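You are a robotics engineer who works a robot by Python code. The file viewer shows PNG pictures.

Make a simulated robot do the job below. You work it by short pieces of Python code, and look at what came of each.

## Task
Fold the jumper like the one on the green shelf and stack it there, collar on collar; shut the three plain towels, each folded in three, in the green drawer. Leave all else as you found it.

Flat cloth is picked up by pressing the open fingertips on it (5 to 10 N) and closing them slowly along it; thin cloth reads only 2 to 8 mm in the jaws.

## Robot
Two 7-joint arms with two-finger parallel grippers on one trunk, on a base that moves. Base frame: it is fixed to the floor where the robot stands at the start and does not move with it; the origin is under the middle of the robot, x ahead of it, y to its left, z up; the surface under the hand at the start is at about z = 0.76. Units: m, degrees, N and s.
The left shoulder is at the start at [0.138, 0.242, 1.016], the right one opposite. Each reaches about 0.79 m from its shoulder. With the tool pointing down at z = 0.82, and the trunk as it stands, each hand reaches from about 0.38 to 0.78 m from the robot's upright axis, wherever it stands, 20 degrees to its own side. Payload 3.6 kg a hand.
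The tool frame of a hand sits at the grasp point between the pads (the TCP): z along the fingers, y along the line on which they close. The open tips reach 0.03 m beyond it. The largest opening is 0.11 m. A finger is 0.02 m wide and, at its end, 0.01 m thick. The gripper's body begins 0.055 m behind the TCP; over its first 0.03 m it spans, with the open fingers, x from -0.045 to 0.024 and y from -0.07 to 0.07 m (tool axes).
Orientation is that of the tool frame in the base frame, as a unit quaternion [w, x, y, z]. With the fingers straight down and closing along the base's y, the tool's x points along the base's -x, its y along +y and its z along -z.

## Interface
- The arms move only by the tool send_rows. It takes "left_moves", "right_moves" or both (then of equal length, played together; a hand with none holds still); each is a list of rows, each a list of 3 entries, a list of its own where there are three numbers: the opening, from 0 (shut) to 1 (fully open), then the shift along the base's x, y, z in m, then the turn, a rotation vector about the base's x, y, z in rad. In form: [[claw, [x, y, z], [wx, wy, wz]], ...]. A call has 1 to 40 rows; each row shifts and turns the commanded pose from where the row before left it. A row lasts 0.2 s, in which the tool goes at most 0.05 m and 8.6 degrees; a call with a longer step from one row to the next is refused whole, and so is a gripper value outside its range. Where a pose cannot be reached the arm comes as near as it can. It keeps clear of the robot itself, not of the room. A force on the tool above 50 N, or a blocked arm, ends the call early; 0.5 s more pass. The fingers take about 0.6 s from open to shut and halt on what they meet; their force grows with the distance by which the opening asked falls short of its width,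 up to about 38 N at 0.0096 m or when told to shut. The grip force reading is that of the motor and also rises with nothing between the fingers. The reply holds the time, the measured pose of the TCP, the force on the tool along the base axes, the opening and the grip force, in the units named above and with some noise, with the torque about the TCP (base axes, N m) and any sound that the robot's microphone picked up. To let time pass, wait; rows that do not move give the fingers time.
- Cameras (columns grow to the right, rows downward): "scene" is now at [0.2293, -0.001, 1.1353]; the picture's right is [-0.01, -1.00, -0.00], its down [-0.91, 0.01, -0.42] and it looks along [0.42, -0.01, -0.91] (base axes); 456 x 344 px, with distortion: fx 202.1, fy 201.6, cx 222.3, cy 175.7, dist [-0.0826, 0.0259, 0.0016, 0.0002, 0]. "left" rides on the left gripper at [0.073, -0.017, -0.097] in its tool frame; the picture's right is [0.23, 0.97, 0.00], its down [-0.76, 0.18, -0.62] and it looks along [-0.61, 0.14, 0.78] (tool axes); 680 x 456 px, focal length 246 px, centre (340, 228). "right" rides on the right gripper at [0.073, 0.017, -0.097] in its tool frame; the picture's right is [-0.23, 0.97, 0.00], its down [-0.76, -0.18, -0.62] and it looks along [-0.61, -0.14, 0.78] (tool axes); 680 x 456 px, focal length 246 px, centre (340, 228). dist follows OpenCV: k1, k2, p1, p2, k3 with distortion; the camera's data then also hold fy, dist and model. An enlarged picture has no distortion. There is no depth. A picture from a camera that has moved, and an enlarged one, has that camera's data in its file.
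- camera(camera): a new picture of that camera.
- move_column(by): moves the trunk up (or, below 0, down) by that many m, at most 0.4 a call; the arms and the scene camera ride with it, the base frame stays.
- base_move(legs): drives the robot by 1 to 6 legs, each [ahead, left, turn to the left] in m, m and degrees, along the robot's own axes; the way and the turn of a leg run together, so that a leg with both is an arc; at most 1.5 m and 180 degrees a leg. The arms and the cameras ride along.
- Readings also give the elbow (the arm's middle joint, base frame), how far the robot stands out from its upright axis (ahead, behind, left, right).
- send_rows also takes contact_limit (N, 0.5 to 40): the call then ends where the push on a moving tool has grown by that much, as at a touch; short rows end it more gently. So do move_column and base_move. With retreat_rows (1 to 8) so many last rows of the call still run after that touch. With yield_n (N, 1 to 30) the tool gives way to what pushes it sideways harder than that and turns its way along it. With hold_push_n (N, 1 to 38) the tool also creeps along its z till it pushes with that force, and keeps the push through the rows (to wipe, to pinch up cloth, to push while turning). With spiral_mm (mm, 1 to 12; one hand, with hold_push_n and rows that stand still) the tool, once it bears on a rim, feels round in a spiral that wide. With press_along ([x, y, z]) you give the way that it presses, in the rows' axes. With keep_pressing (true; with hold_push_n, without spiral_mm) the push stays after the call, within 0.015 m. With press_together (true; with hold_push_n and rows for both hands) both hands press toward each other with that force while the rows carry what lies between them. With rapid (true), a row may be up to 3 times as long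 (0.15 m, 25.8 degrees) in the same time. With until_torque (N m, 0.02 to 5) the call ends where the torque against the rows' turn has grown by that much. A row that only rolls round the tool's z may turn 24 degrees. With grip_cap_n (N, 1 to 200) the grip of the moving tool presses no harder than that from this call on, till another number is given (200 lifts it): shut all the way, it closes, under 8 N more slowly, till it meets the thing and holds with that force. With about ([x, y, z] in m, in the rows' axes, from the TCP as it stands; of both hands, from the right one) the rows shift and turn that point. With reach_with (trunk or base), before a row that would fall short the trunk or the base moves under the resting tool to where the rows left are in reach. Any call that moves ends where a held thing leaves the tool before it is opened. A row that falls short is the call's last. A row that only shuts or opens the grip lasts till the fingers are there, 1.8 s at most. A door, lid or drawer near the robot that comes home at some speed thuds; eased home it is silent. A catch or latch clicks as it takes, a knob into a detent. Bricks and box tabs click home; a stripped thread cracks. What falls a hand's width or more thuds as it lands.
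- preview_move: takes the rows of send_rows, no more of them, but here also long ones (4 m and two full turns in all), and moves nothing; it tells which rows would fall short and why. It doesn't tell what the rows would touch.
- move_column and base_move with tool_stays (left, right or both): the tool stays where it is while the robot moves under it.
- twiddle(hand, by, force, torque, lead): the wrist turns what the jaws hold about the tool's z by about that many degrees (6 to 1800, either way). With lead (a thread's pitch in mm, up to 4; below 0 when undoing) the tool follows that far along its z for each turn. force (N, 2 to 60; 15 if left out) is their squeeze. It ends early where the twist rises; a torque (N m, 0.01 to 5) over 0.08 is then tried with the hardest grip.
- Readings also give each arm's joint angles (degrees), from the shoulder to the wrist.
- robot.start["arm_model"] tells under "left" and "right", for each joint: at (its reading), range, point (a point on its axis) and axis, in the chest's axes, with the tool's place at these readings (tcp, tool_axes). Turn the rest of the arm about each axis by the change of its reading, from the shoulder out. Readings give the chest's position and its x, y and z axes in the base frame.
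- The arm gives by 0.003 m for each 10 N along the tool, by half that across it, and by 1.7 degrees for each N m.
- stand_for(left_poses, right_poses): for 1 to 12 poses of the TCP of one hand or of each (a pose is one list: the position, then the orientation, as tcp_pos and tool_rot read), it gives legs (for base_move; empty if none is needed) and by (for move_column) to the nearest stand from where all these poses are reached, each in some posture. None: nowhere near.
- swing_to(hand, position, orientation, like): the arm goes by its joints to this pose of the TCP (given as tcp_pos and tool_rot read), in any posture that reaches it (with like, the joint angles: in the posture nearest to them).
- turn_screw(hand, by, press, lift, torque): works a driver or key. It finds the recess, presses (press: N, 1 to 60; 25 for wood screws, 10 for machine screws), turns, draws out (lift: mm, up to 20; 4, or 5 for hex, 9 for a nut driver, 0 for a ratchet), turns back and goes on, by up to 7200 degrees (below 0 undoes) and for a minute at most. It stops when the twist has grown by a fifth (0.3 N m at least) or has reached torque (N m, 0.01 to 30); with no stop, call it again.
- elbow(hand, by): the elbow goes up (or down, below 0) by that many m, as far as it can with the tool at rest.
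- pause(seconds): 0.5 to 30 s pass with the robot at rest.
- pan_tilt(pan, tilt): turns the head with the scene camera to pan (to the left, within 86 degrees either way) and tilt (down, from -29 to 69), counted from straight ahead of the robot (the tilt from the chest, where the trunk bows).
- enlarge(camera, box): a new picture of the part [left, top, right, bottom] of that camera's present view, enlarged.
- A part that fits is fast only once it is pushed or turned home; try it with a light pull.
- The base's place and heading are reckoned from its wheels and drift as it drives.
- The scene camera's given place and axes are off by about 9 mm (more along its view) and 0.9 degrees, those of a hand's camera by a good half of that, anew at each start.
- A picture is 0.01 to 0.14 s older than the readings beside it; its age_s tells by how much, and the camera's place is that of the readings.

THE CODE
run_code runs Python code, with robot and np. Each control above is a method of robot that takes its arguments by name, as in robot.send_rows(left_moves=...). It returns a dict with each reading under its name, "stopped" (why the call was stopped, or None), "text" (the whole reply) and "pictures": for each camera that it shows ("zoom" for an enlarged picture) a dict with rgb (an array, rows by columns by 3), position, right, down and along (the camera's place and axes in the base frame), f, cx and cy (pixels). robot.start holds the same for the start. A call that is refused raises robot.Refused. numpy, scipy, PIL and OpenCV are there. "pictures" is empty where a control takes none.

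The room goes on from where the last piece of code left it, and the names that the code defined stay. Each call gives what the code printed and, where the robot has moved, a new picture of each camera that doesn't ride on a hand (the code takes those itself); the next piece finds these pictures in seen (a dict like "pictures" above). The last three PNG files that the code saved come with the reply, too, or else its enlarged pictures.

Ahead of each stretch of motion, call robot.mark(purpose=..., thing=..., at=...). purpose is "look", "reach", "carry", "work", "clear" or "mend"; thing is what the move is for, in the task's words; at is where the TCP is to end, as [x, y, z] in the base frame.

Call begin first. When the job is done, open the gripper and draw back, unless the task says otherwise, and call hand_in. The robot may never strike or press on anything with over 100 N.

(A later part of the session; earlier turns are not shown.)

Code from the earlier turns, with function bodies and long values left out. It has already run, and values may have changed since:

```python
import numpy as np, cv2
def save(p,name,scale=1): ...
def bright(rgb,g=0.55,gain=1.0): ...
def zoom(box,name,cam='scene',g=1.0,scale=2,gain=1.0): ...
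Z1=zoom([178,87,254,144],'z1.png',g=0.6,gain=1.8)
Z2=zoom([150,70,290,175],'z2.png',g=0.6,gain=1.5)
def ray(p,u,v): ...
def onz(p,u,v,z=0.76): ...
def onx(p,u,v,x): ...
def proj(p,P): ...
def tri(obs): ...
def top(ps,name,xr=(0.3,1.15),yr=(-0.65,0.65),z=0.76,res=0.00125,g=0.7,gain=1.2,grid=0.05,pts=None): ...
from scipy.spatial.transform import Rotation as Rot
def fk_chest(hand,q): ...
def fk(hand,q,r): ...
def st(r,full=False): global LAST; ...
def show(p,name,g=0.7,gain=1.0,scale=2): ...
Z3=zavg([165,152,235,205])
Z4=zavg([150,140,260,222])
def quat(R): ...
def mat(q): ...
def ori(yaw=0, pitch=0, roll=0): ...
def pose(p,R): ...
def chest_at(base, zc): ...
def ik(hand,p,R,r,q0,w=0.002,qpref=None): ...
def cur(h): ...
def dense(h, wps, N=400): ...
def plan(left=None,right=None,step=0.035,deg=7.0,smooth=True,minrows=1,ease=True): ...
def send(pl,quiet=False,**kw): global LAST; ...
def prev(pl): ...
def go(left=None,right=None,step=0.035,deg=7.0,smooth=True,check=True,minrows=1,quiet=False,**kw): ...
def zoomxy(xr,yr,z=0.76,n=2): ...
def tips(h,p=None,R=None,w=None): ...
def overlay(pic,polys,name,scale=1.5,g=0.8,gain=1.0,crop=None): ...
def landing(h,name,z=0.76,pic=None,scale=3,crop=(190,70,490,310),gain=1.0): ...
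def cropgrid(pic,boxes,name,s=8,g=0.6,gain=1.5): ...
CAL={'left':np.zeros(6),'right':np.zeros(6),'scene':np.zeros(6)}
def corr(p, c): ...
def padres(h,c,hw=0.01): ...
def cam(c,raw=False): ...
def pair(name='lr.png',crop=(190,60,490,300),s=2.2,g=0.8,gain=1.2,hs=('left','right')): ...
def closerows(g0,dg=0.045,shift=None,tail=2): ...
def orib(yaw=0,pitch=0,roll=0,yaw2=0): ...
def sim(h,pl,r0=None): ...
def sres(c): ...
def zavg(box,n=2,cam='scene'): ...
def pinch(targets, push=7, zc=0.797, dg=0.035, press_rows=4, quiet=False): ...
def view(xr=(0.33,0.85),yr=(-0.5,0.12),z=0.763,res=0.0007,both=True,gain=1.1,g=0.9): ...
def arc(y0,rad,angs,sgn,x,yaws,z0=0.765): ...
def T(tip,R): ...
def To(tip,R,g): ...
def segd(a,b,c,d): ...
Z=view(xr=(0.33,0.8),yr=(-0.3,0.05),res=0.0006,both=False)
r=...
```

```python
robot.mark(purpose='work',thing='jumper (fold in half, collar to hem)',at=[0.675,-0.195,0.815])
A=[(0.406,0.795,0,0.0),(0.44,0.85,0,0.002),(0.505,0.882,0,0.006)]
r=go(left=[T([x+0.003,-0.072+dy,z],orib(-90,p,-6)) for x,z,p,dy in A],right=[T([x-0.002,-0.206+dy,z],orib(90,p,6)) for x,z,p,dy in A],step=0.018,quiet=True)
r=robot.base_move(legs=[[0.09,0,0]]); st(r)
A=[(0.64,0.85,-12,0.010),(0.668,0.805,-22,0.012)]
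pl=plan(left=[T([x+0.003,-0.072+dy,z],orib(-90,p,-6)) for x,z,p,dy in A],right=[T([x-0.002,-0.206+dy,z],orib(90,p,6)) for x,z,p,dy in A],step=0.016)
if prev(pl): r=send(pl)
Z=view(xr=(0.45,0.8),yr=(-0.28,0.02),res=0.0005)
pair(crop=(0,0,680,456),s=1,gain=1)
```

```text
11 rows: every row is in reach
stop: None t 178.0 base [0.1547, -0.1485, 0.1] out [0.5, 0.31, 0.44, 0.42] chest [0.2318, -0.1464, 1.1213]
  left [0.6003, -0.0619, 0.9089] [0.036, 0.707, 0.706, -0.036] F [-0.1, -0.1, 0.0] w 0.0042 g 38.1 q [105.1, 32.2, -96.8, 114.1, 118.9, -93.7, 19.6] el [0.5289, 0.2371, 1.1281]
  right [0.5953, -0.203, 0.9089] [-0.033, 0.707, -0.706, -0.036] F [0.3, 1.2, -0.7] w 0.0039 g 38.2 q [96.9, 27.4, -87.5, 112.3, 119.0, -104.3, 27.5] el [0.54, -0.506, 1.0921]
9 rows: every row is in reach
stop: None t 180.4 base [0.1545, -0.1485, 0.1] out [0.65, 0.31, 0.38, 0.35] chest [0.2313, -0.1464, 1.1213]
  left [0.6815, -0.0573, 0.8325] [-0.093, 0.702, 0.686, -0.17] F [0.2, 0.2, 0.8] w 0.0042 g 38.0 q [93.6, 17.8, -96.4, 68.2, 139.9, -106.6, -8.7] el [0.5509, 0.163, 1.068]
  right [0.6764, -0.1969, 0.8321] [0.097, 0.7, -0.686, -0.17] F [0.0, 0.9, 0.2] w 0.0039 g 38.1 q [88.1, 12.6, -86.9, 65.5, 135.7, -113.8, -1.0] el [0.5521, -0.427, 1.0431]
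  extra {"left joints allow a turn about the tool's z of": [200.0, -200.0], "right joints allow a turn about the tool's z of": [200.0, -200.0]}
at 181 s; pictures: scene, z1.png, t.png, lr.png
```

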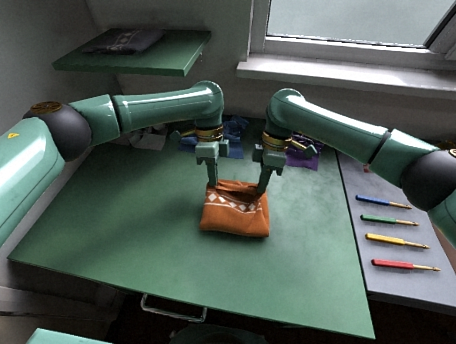

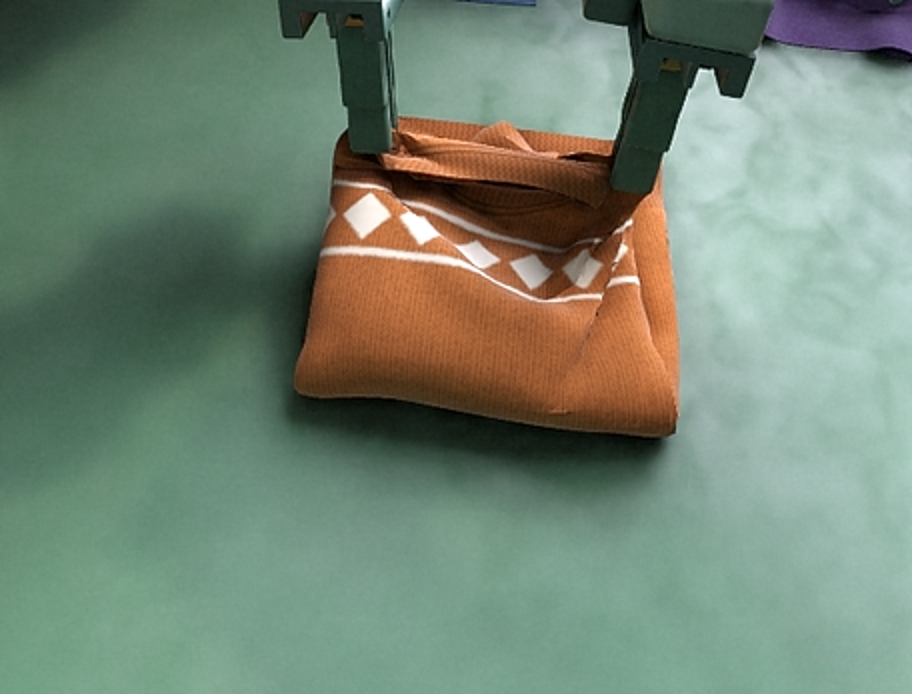

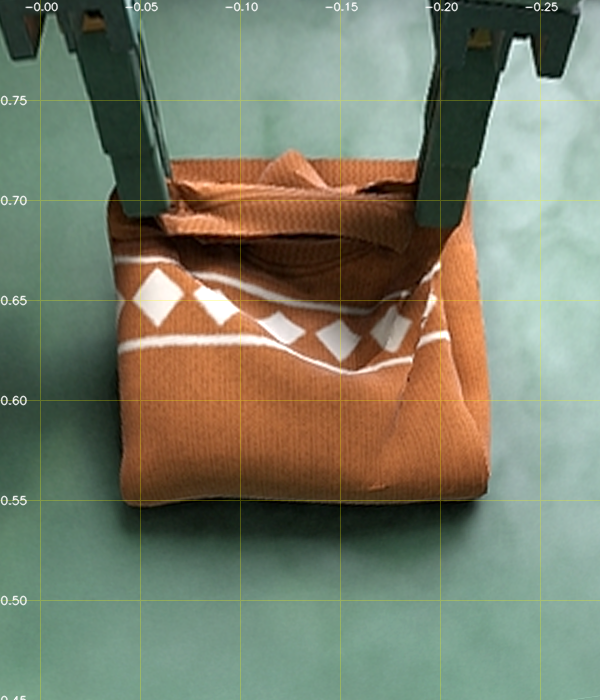

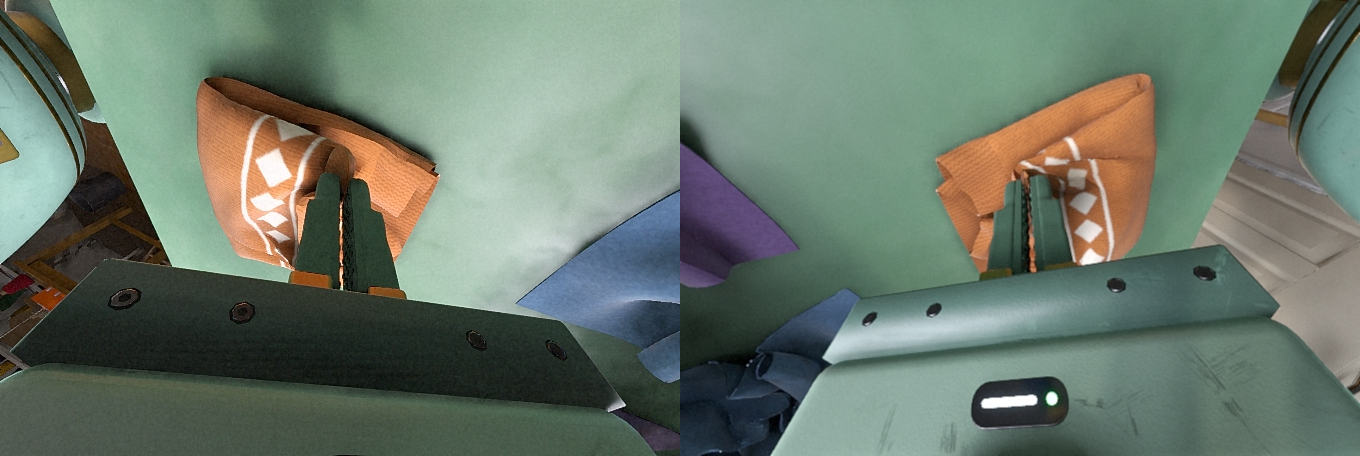

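```python
r=go(left=[T([0.679,-0.057,0.782],orib(-90,-25,-6))],right=[T([0.678,-0.203,0.782],orib(90,-25,6))],step=0.007)
robot.mark(purpose='clear',thing='jumper (shoulders)',at=[0.70,-0.26,0.87])
r=go(left=[To([0.682,-0.057,0.785],orib(-90,-25,-6),0.2)],right=[To([0.681,-0.203,0.785],orib(90,-25,6),0.2)],minrows=3,quiet=True,check=False)
r=go(left=[To([0.715,-0.057,0.788],orib(-90,-18,-6),0.2),To([0.735,-0.055,0.80],orib(-90,-10,-6),0.2),To([0.72,-0.02,0.85],orib(-90,0,-6),0.3)],
     right=[To([0.714,-0.203,0.788],orib(90,-18,6),0.2),To([0.734,-0.205,0.80],orib(90,-10,6),0.2),To([0.71,-0.26,0.85],orib(90,0,6),0.3)],step=0.016)
Z=view(xr=(0.48,0.78),yr=(-0.28,0.02),res=0.0005)
pair(crop=(0,0,680,456),s=1,gain=1)
```

```text
6 rows: every row is in reach
stop: None t 182.2 base [0.1545, -0.1485, 0.1] out [0.67, 0.31, 0.35, 0.33] chest [0.2313, -0.1464, 1.1212]
  left [0.6918, -0.0546, 0.8096] [-0.118, 0.695, 0.684, -0.189] F [0.2, -1.2, 1.5] w 0.0042 g 37.9 q [90.7, 13.3, -96.5, 56.9, 142.7, -110.6, -12.8] el [0.553, 0.139, 1.052]
  right [0.6911, -0.205, 0.8099] [0.116, 0.697, -0.682, -0.19] F [0.1, 2.2, 0.8] w 0.0039 g 38.2 q [86.0, 8.5, -86.4, 53.3, 137.3, -116.9, -7.4] el [0.5509, -0.4051, 1.032]
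  extra {"left joints allow a turn about the tool's z of": [190.0, -200.0], "right joints allow a turn about the tool's z of": [200.0, -190.0]}
10 rows: every row is in reach
stop: None t 186.1 base [0.1545, -0.1485, 0.1] out [0.62, 0.31, 0.44, 0.44] chest [0.2317, -0.1466, 1.1203]
  left [0.7196, -0.0171, 0.8798] [0.037, 0.709, 0.704, -0.033] F [0.2, 0.5, 0.1] w 0.0316 g 0.0 q [100.5, 29.5, -95.7, 85.9, 119.9, -93.7, -6.4] el [0.5352, 0.2239, 1.1038]
  right [0.7098, -0.2623, 0.8791] [-0.035, 0.707, -0.705, -0.035] F [0.1, 0.7, 0.2] w 0.0333 g 0.2 q [92.5, 28.7, -84.2, 87.8, 116.7, -103.6, 0.8] el [0.535, -0.512, 1.07]
  extra {"left joints allow a turn about the tool's z of": [180.0, -210.0], "right joints allow a turn about the tool's z of": [200.0, -200.0]}
at 186 s; pictures: scene, z1.png, t.png, lr.png
```

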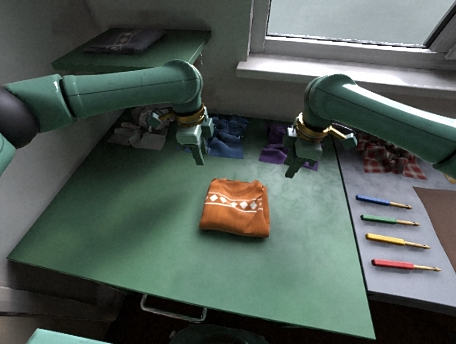

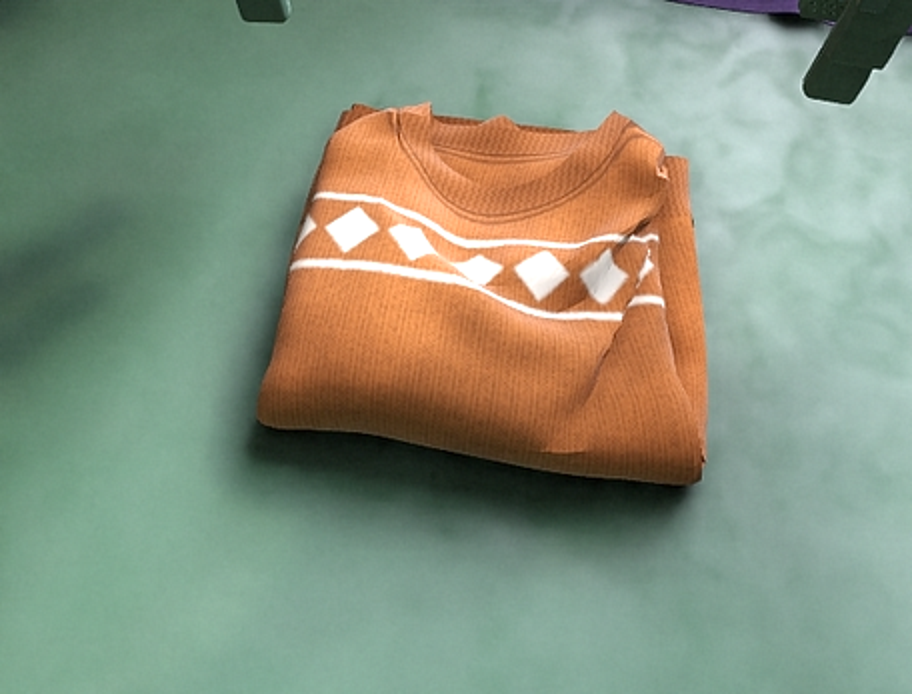

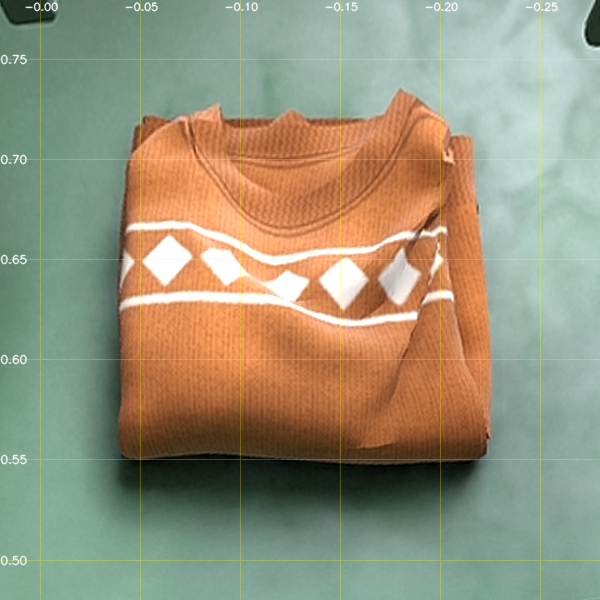

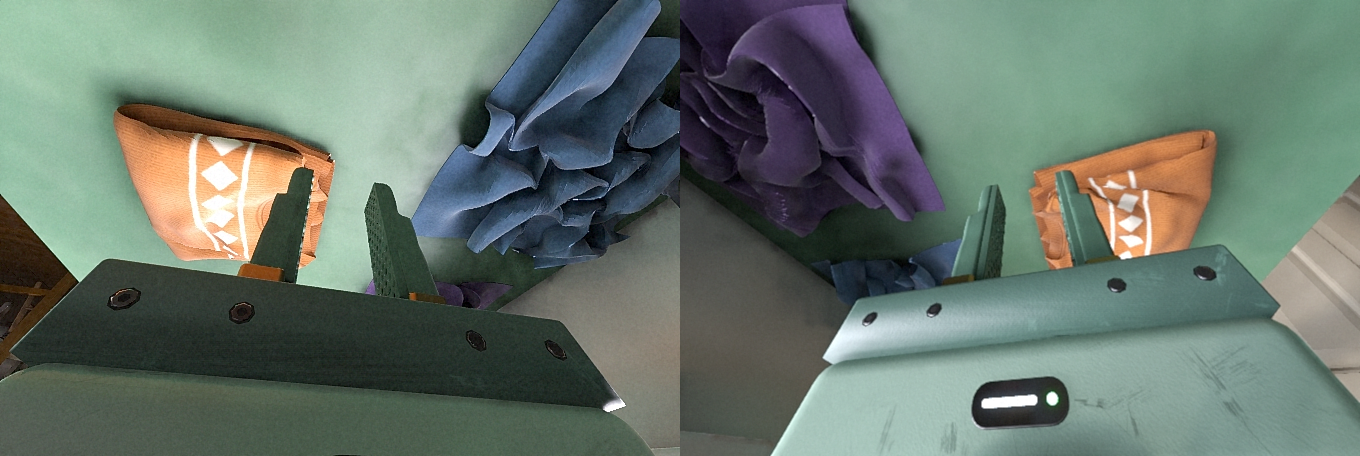

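```python
c=CAL['scene']
Z1c,Z2c,Z3c,Z4c=[corr(z,c) for z in (Z1,Z2,Z3,Z4)]
for nm,a,b in [('shelf NL',(56,346),(75,429)),('NR',(818,397),(673,533)),('FR',(847,277),(783,287)),('FL',(300,252),(298,224))]:
    print(nm,tri([(Z2c,a[0]/2,a[1]/2),(Z4c,b[0]/2,b[1]/2)]))
for nm,a,b in [('hem corner',(44,360),(121,432)),('diamond',(460,287),(423,369)),('fold near',(620,355),(527,473)),('fold far',(808,270),(703,295)),('shoulder near',(120,322),(179,402))]:
    print(nm,tri([(Z1c,a[0]/2,a[1]/2),(Z3c,b[0]/2,b[1]/2)]))
top(Z3c,'t.png',xr=(0.76,1.12),yr=(0.0,0.40),z=1.07,res=0.0005,g=0.7,gain=3)
def Rgrip(lean,rho,yaw2):  # at pick-up: closing along x, wrist toward +y by lean, fingers pitched forward by rho
    return Rot.from_euler('z',yaw2,degrees=True).as_matrix()@Rot.from_euler('y',-rho,degrees=True).as_matrix()@Rot.from_euler('x',-lean,degrees=True).as_matrix()@ori(-90)
for base in [(0.17,-0.06,-30),(0.17,-0.04,-40),(0.17,-0.08,-15)]:
  for lean in (20,30):
    ch=chest_at(base,1.36); q=[100,30,-100,70,120,-100,70]; print(base,lean)
    for tip,rho in [([0.94,0.27,1.26],35),([0.94,0.22,1.16],42),([0.94,0.165,1.09],45)]:
        Rr=Rgrip(lean,rho,88); q,e,a,pts=ik('left',np.array(tip)-0.03*Rr[:,2],Rr,ch,q); print('  ',q.round(0),round(e,3),round(a,1),pts[3],pts[5])
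```

```text
shelf NL (array([0.799, 0.365, 1.067]), [0.0001, 0.0001])
NR (array([0.784, 0.014, 1.067]), [0.0006, 0.0006])
FR (array([1.073, 0.003, 1.067]), [0.0002, 0.0002])
FL (array([1.084, 0.354, 1.068]), [0.0001, 0.0001])
hem corner (array([0.86 , 0.314, 1.072]), [0.0002, 0.0002])
diamond (array([0.908, 0.211, 1.087]), [0.0002, 0.0002])
fold near (array([0.856, 0.153, 1.081]), [0.001, 0.001])
fold far (array([1.009, 0.129, 1.079]), [0.0003, 0.0003])
shoulder near (array([0.873, 0.296, 1.08 ]), [0.0003, 0.0003])
(0.17, -0.06, -30) 20
   [ 111.   61. -107.   62.   94. -109.   56.] 0.0 0.0 [0.597 0.273 1.407] [0.861 0.154 1.429]
   [  99.   54. -112.   63.   88. -104.   67.] 0.0 0.0 [0.618 0.232 1.372] [0.86  0.084 1.314]
   [  90.   42. -113.   53.   87. -100.   72.] 0.0 0.0 [0.632 0.17  1.335] [0.86  0.022 1.236]
(0.17, -0.06, -30) 30
   [ 110.   69. -103.   76.   83. -103.   57.] 0.0 0.0 [0.577 0.31  1.393] [0.826 0.165 1.416]
   [  98.   61. -109.   76.   76.  -99.   70.] 0.0 0.0 [0.603 0.27  1.366] [0.826 0.096 1.302]
   [  89.   50. -111.   68.   74.  -97.   78.] 0.0 0.0 [0.624 0.211 1.335] [0.825 0.034 1.225]
(0.17, -0.04, -40) 20
   [ 111.   78. -100.   74.   93. -121.   63.] 0.0 0.0 [0.612 0.296 1.383] [0.861 0.154 1.429]
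   [  98.   71. -107.   75.   87. -112.   74.] 0.0 0.0 [0.635 0.259 1.363] [0.86  0.084 1.314]
   [  89.   59. -109.   68.   86. -107.   81.] 0.0 0.0 [0.656 0.2   1.338] [0.86  0.022 1.236]
(0.17, -0.04, -40) 30
   [ 108.   86.  -96.   86.   83. -112.   61.] 0.0 0.0 [0.59  0.326 1.37 ] [0.826 0.165 1.416]
   [  95.   78. -104.   87.   75. -106.   75.] 0.0 0.0 [0.617 0.29  1.357] [0.826 0.096 1.302]
   [  87.   65. -107.   79.   74. -103.   84.] 0.0 0.0 [0.645 0.232 1.335] [0.825 0.034 1.225]
(0.17, -0.08, -15) 20
   [ 104.   28. -111.   26.  100.  -93.   35.] 0.0 0.0 [0.574 0.187 1.407] [0.861 0.154 1.429]
   [  94.   21. -117.   26.   93.  -88.   45.] 0.0 0.0 [0.58  0.148 1.353] [0.86  0.084 1.314]
   [  84.    8. -120.   11.   92.  -82.   45.] 0.008 2.1 [0.568 0.083 1.296] [0.846 0.026 1.238]
(0.17, -0.08, -15) 30
   [ 107.   41. -109.   53.   87.  -88.   46.] 0.0 0.0 [0.553 0.26  1.414] [0.826 0.165 1.416]
   [  97.   33. -115.   53.   79.  -85.   58.] 0.0 0.0 [0.571 0.218 1.368] [0.826 0.096 1.302]
   [  87.   21. -116.   39.   77.  -82.   61.] 0.0 0.0 [0.578 0.151 1.32 ] [0.825 0.034 1.225]
at 186 s; pictures: t.png
```

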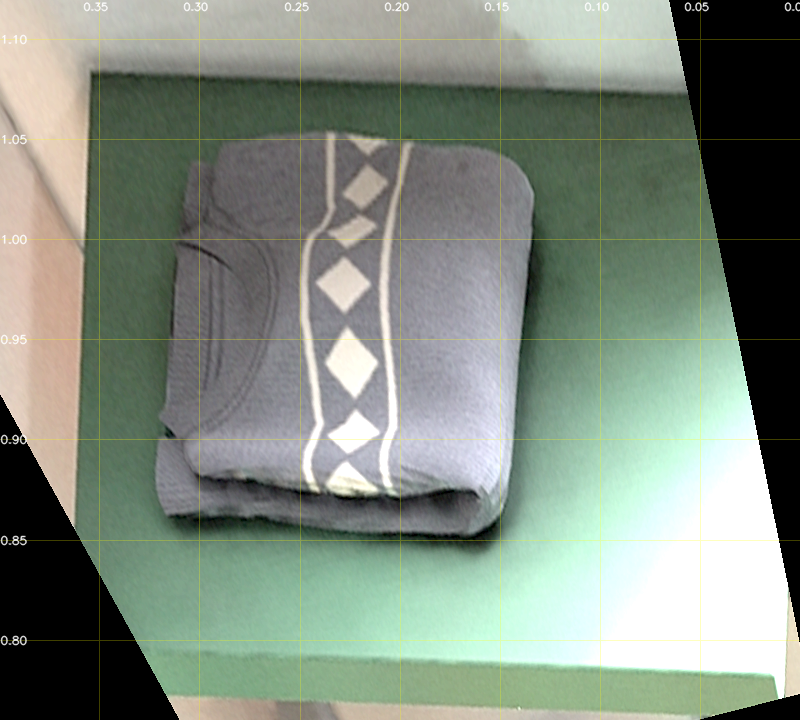

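```python
robot.mark(purpose='reach',thing='folded jumper (fold edge)',at=[0.553,-0.122,0.795])
Rp=Rgrip(20,10,0)
r=go(left=[To([0.63,-0.07,0.85],Rgrip(12,5,0),0.4),To([0.558,-0.13,0.815],Rp,0.45)],
     right=[([0.66,-0.34,0.89],orib(75,5),0.38),([0.58,-0.42,0.90],orib(60,10),0.38)])
landing('left','l.png',scale=2.5,crop=(160,30,520,300))
L=cam('left'); Z=zoomxy((0.5,0.75),(-0.25,0.0)); 
overlay(Z,[(a-np.array([0,0,a[:,2].min()-0.76]),(0,255,255)) for a in tips('left')],'z1.png',scale=2)
```

```text
8 rows: every row is in reach
stop: None t 188.2 base [0.1545, -0.1485, 0.1] out [0.48, 0.31, 0.44, 0.58] chest [0.2314, -0.1467, 1.1204]
  left [0.5529, -0.1202, 0.8432] [0.182, 0.703, 0.685, -0.064] F [-0.1, -0.1, 0.2] w 0.0487 g 0.0 q [90.7, 31.2, -98.2, 126.0, 83.0, -77.7, 30.0] el [0.5251, 0.232, 1.0551]
  right [0.5801, -0.4205, 0.9005] [0.077, -0.497, 0.863, -0.045] F [0.0, 0.1, -0.2] w 0.0412 g 0.1 q [95.6, 68.0, -88.7, 132.0, 106.7, -100.8, 36.0] el [0.3941, -0.666, 1.1001]
  extra {"left joints allow a turn about the tool's z of": [200.0, -140.0], "right joints allow a turn about the tool's z of": [140.0, -210.0]}
at 188 s; pictures: scene, l.png, z1.png
```

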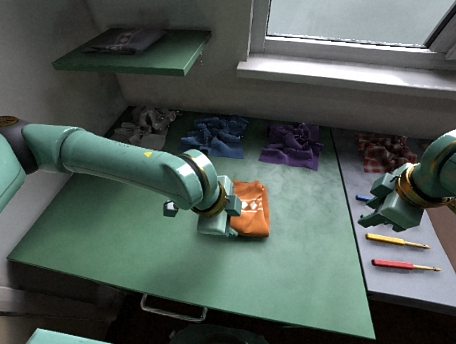

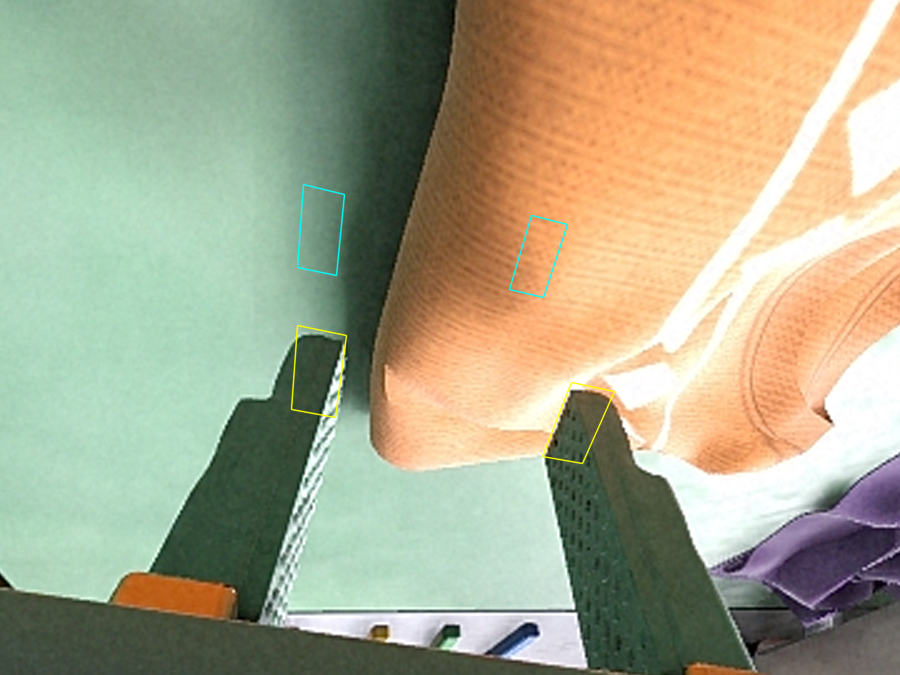

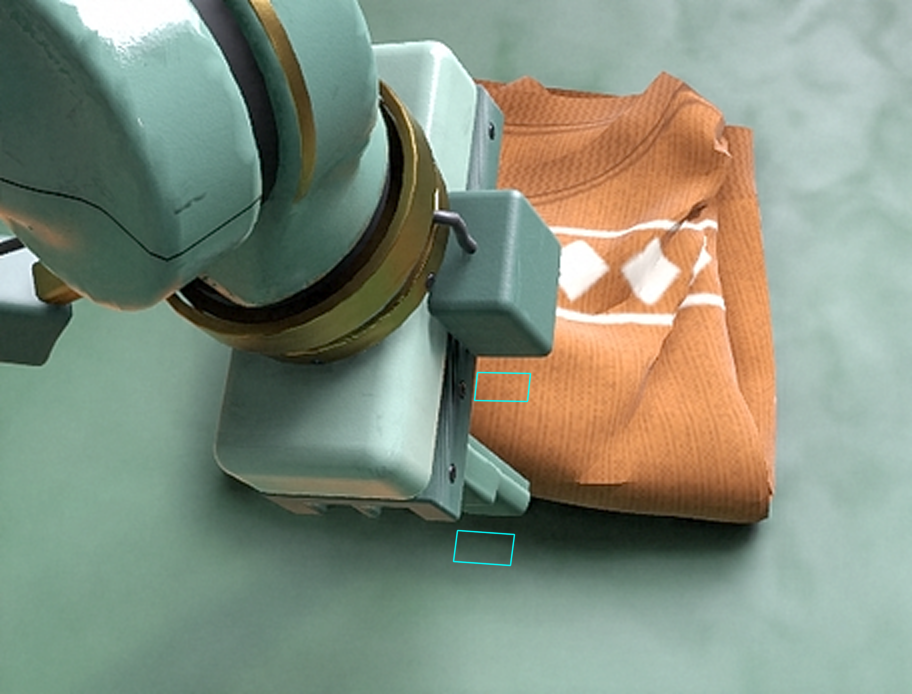

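```python
tcp=np.array([0.566,-0.129,0.776])-0.03*Rp[:,2]
r=pinch({'left':(tcp[:2],Rp,0.45,0.021*Rp[:,1])},zc=tcp[2],press_rows=6,push=6)
pair(hs=('left',),crop=(130,0,550,330),s=2.2)
Z=zoomxy((0.5,0.75),(-0.25,0.0)); show(Z,'z1.png',0.9,1.1)
```

```text
pressed {'left': ([0.5625, -0.1203, 0.7976], [-0.4, 0.3, 1.4])} None
stop: None t 194.0 base [0.1545, -0.1485, 0.1] out [0.48, 0.31, 0.43, 0.58] chest [0.2311, -0.1466, 1.1204]
  left [0.5837, -0.1224, 0.7977] [0.185, 0.704, 0.682, -0.063] F [-1.9, 0.0, 4.6] w 0.0104 g 36.7 q [84.9, 30.0, -98.8, 116.2, 78.1, -71.7, 20.4] el [0.5201, 0.2272, 1.0269]
  right [0.5799, -0.4203, 0.9006] [0.076, -0.498, 0.863, -0.046] F [0.1, 0.2, -0.1] w 0.0412 g 0.0 q [95.7, 67.8, -88.7, 131.8, 106.9, -100.9, 36.0] el [0.395, -0.666, 1.1001]
  extra {"left joints allow a turn about the tool's z of": [220.0, -150.0]}
at 194 s; pictures: scene, lr.png, z1.png
```

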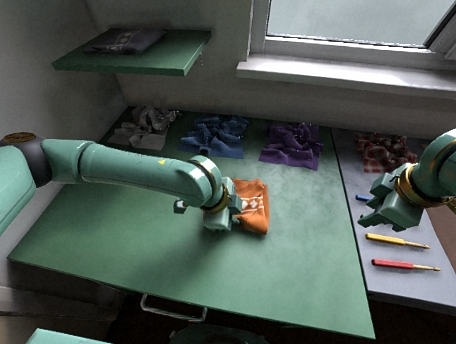

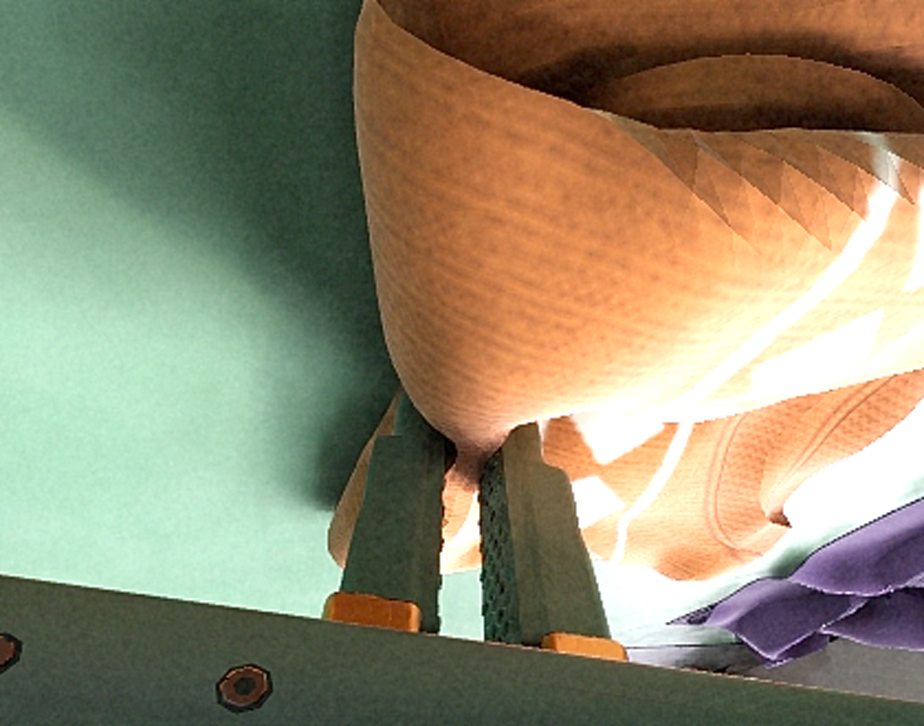

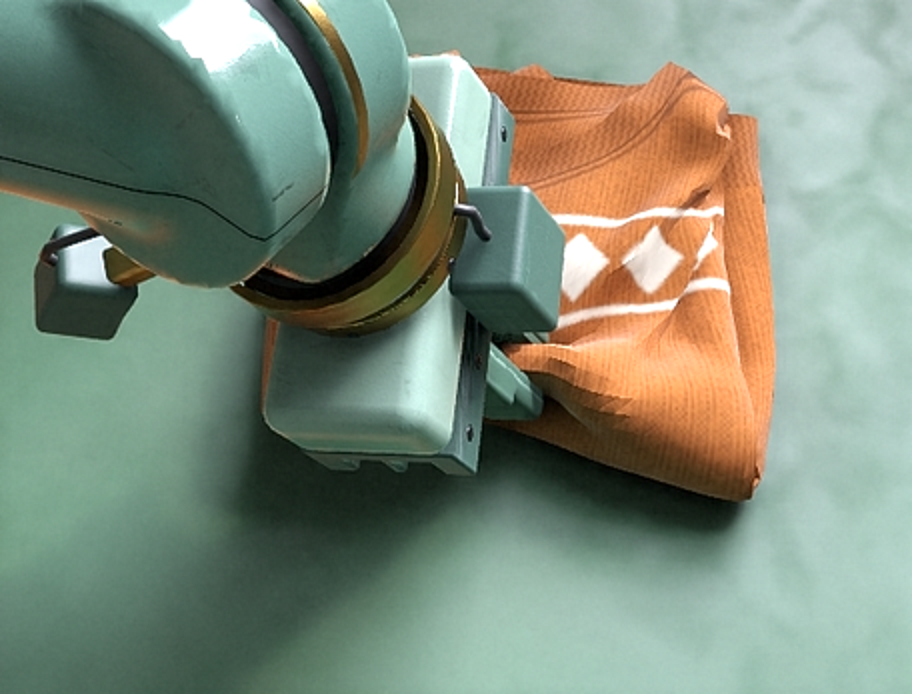

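```python
robot.mark(purpose='carry',thing='folded jumper',at=[0.935,0.15,1.12])
r=go(left=[T([0.595,-0.131,0.80],Rgrip(20,12,0)),T([0.63,-0.131,0.87],Rgrip(20,16,0)),T([0.665,-0.131,0.93],Rgrip(20,20,0)),T([0.675,-0.125,0.985],Rgrip(20,22,8))],step=0.016,deg=4)
show(cam('left'),'l.png',0.9,1,1.4)
Z=zavg([170,110,310,240]); show(Z,'z1.png',0.8,1.3)
```

```text
16 rows: every row is in reach
stop: None t 197.7 base [0.1545, -0.1485, 0.1] out [0.54, 0.31, 0.42, 0.58] chest [0.2316, -0.1468, 1.1204]
  left [0.664, -0.1165, 1.0094] [0.252, 0.66, 0.708, 0.031] F [0.0, -0.1, -0.9] w 0.0101 g 35.9 q [111.8, 29.2, -89.4, 113.8, 101.9, -86.0, 27.0] el [0.5318, 0.2221, 1.1639]
  right [0.5803, -0.4204, 0.9004] [0.075, -0.498, 0.863, -0.045] F [0.0, 0.3, -0.2] w 0.0412 g 0.1 q [95.7, 67.8, -88.7, 131.8, 106.9, -100.9, 36.0] el [0.395, -0.666, 1.1001]
  extra {"left joints allow a turn about the tool's z of": [200.0, -150.0]}
at 199 s; pictures: scene, l.png, z1.png
```

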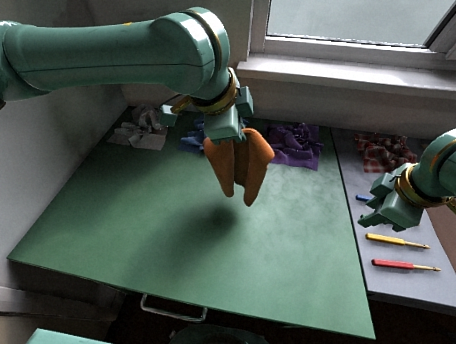

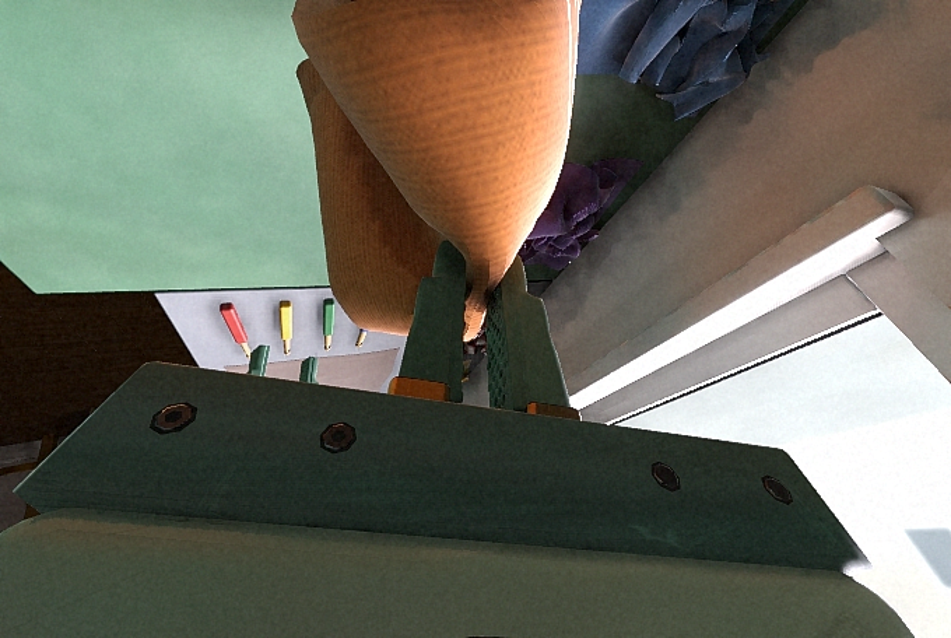

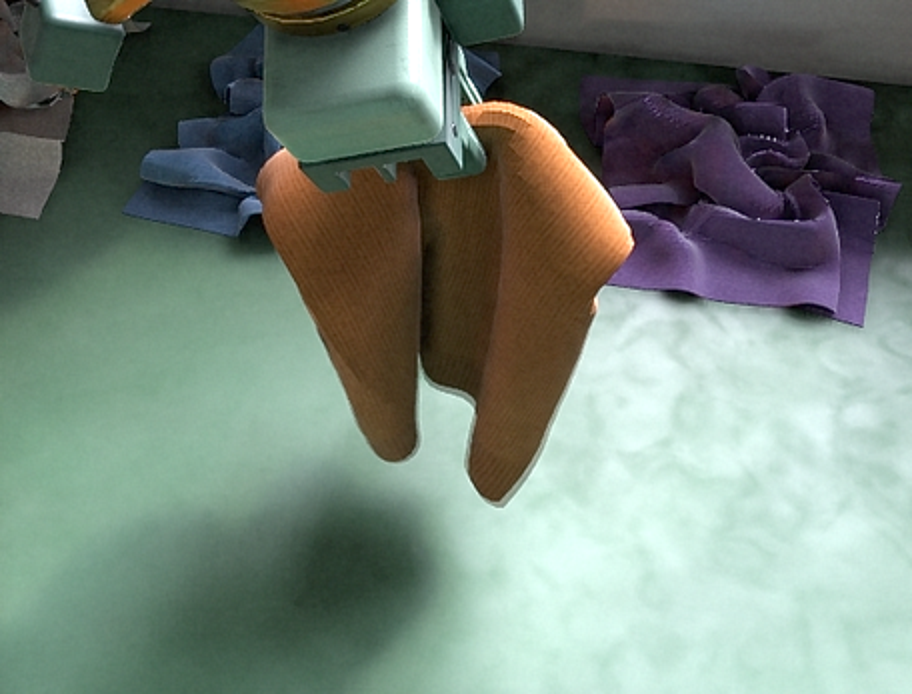

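```python
robot.mark(purpose='mend',thing='folded jumper (set it at the table edge for a two-hand grip)',at=[0.46,-0.2,0.81])
r=robot.base_move(legs=[[-0.17,-0.01,0]]); st(r)
r=go(left=[T([0.49,-0.10,0.99],Rgrip(20,-5,45)),T([0.475,-0.075,0.985],Rgrip(20,-28,88))],step=0.02,deg=5)
show(cam('left'),'l.png',0.9,1,1.4); show(cam('right'),'r.png',0.9,1,1.4)
Z=zoomxy((0.45,0.75),(-0.2,0.1),z=0.82); show(Z,'z1.png',0.8,1.3)
```

```text
stop: None t 200.8 base [-0.0201, -0.154, 0.0] out [0.54, 0.3, 0.42, 0.58] chest [0.0584, -0.1559, 1.1201]
  left [0.4906, -0.1247, 1.009] [0.252, 0.66, 0.708, 0.031] F [-0.3, -0.1, -0.5] w 0.0101 g 35.7 q [111.7, 29.2, -89.5, 113.8, 101.8, -85.9, 26.9] el [0.3581, 0.214, 1.1639]
  right [0.408, -0.4287, 0.9] [0.076, -0.499, 0.862, -0.045] F [0.1, 0.7, -0.2] w 0.0412 g 0.1 q [95.7, 67.8, -88.7, 131.8, 106.9, -100.9, 36.0] el [0.222, -0.6751, 1.1]
20 rows: every row is in reach
stop: None t 205.4 base [-0.0199, -0.154, 0.0] out [0.51, 0.3, 0.51, 0.58] chest [0.0583, -0.1557, 1.1202]
  left [0.4651, -0.0609, 1.0099] [0.163, -0.023, 0.957, -0.24] F [-0.3, -0.1, -0.5] w 0.0095 g 33.2 q [115.6, 47.3, -94.9, 123.4, 105.2, -68.0, 101.0] el [0.3028, 0.297, 1.1679]
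  right [0.4079, -0.4285, 0.9002] [0.076, -0.499, 0.862, -0.045] F [0.1, 0.6, 0.0] w 0.0412 g 0.0 q [95.7, 67.8, -88.7, 131.8, 106.9, -100.9, 36.0] el [0.223, -0.6751, 1.1]
  extra {"left joints allow a turn about the tool's z of": [280.0, -70.0]}
at 206 s; pictures: scene, l.png, r.png, z1.png
```

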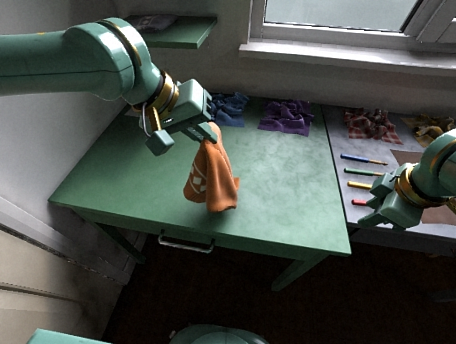

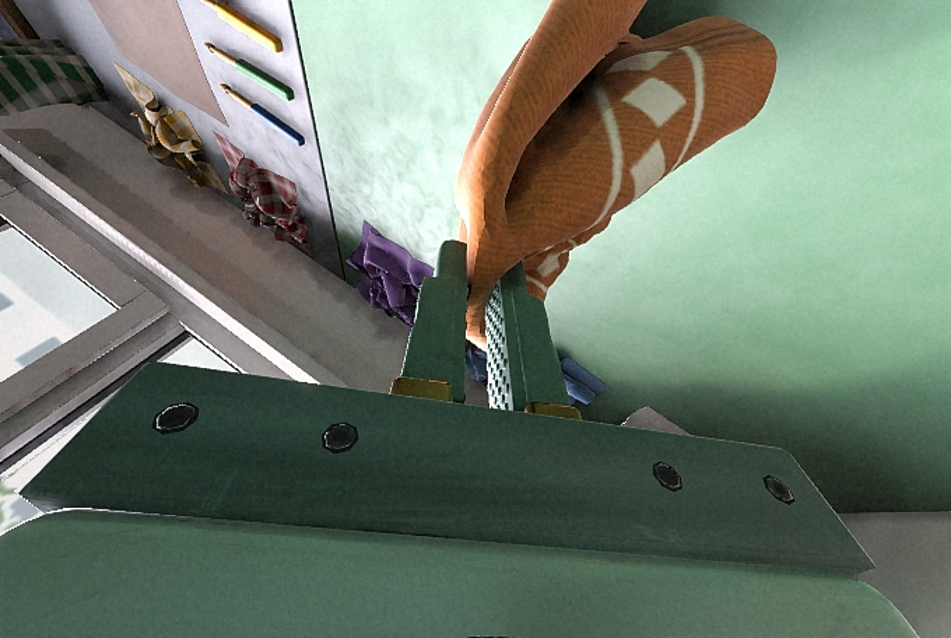

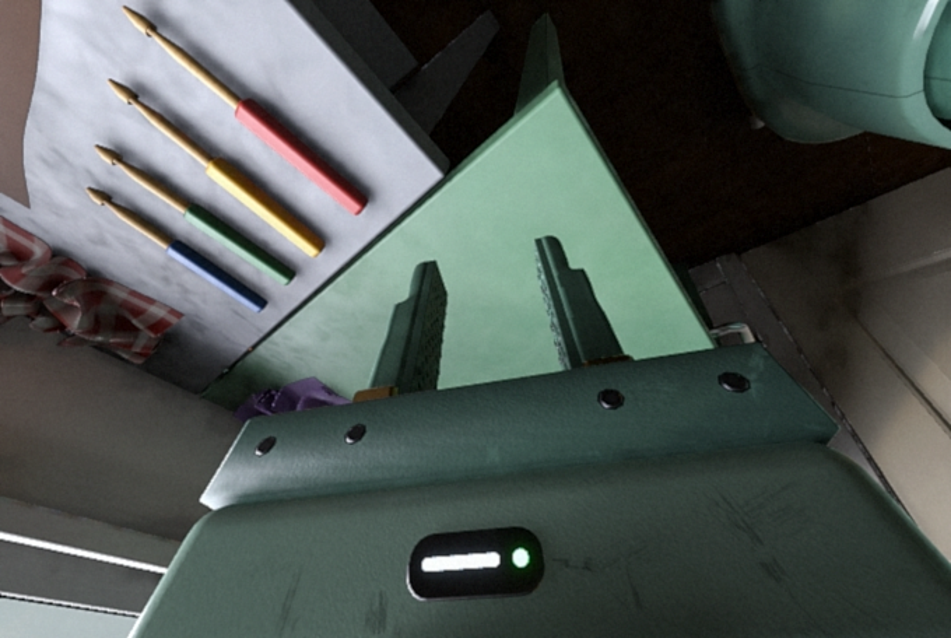

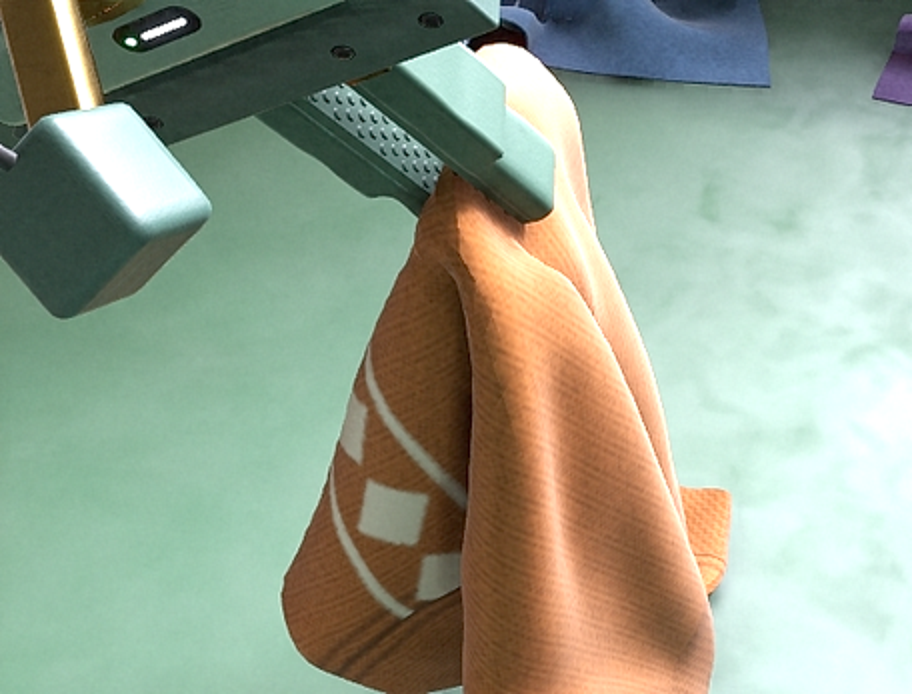

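```python
Z=zavg([150,110,290,230],n=3); show(Z,'z1.png',0.8,1.3)
Z=zavg([175,160,260,225],n=3); show(Z,'z2.png',0.8,1.3)
```

```text
at 206 s; pictures: z1.png, z2.png
```

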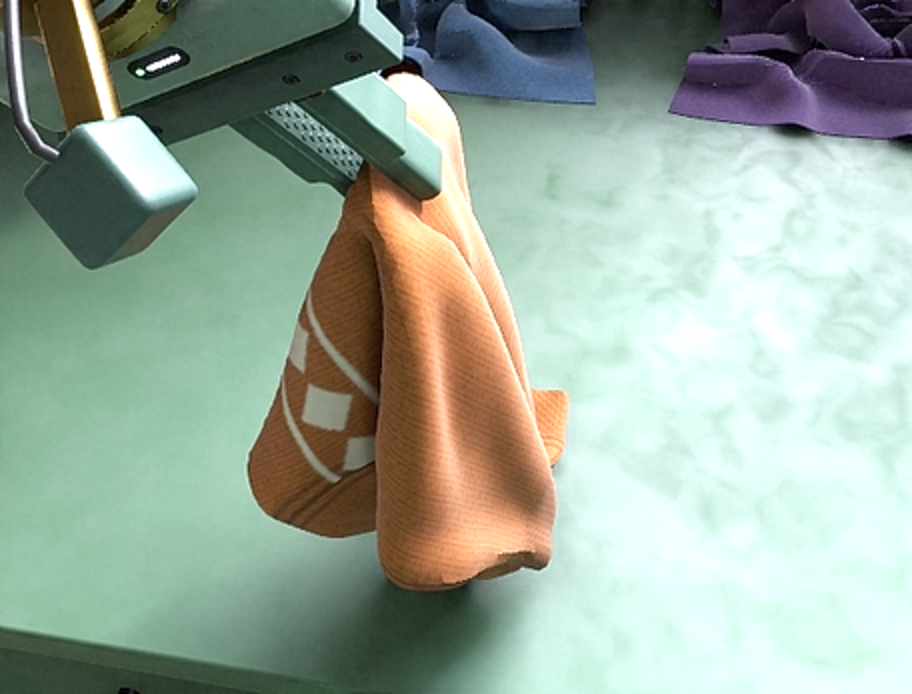

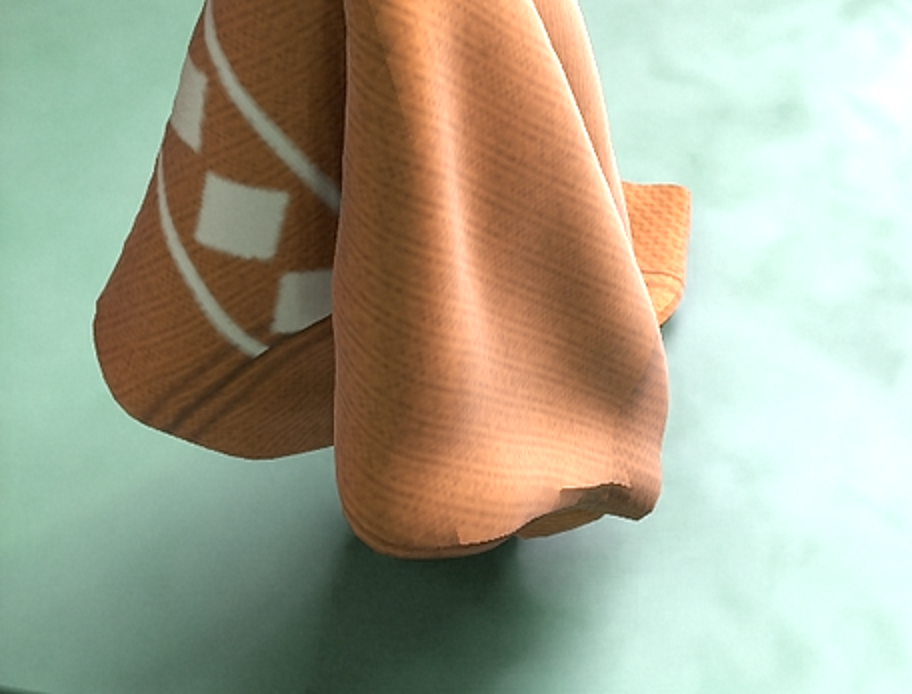

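```python
robot.mark(purpose='mend',thing='jumper (lay it down to refold)',at=[0.52,-0.16,0.80])
r=go(left=[T([0.51,-0.02,0.975],Rgrip(12,-5,88)),T([0.53,-0.01,0.945],Rgrip(8,10,88)),T([0.53,-0.06,0.89],Rgrip(5,20,88)),T([0.53,-0.13,0.82],Rgrip(3,28,88)),T([0.53,-0.165,0.785],Rgrip(3,30,88))],step=0.018,deg=5)
Z=view(xr=(0.35,0.75),yr=(-0.28,0.12),res=0.0006)
show(cam('left'),'l.png',0.9,1,1.4)
```

```text
22 rows: every row is in reach
stop: None t 211.3 base [-0.0199, -0.1539, 0.0] out [0.59, 0.3, 0.31, 0.58] chest [0.0583, -0.156, 1.1202]
  left [0.5279, -0.1811, 0.811] [0.029, 0.024, 0.965, 0.258] F [0.6, 0.6, 0.8] w 0.0092 g 31.8 q [94.5, -21.7, -115.2, 39.0, 123.9, -116.4, 98.4] el [0.353, -0.0531, 1.0659]
  right [0.4079, -0.4287, 0.9002] [0.076, -0.499, 0.862, -0.045] F [-0.1, 0.5, 0.0] w 0.0412 g 0.0 q [95.7, 67.8, -88.7, 131.8, 106.9, -100.9, 36.0] el [0.223, -0.6751, 1.1]
  extra {"left joints allow a turn about the tool's z of": [270.0, -70.0]}
at 211 s; pictures: scene, z1.png, t.png, l.png
```

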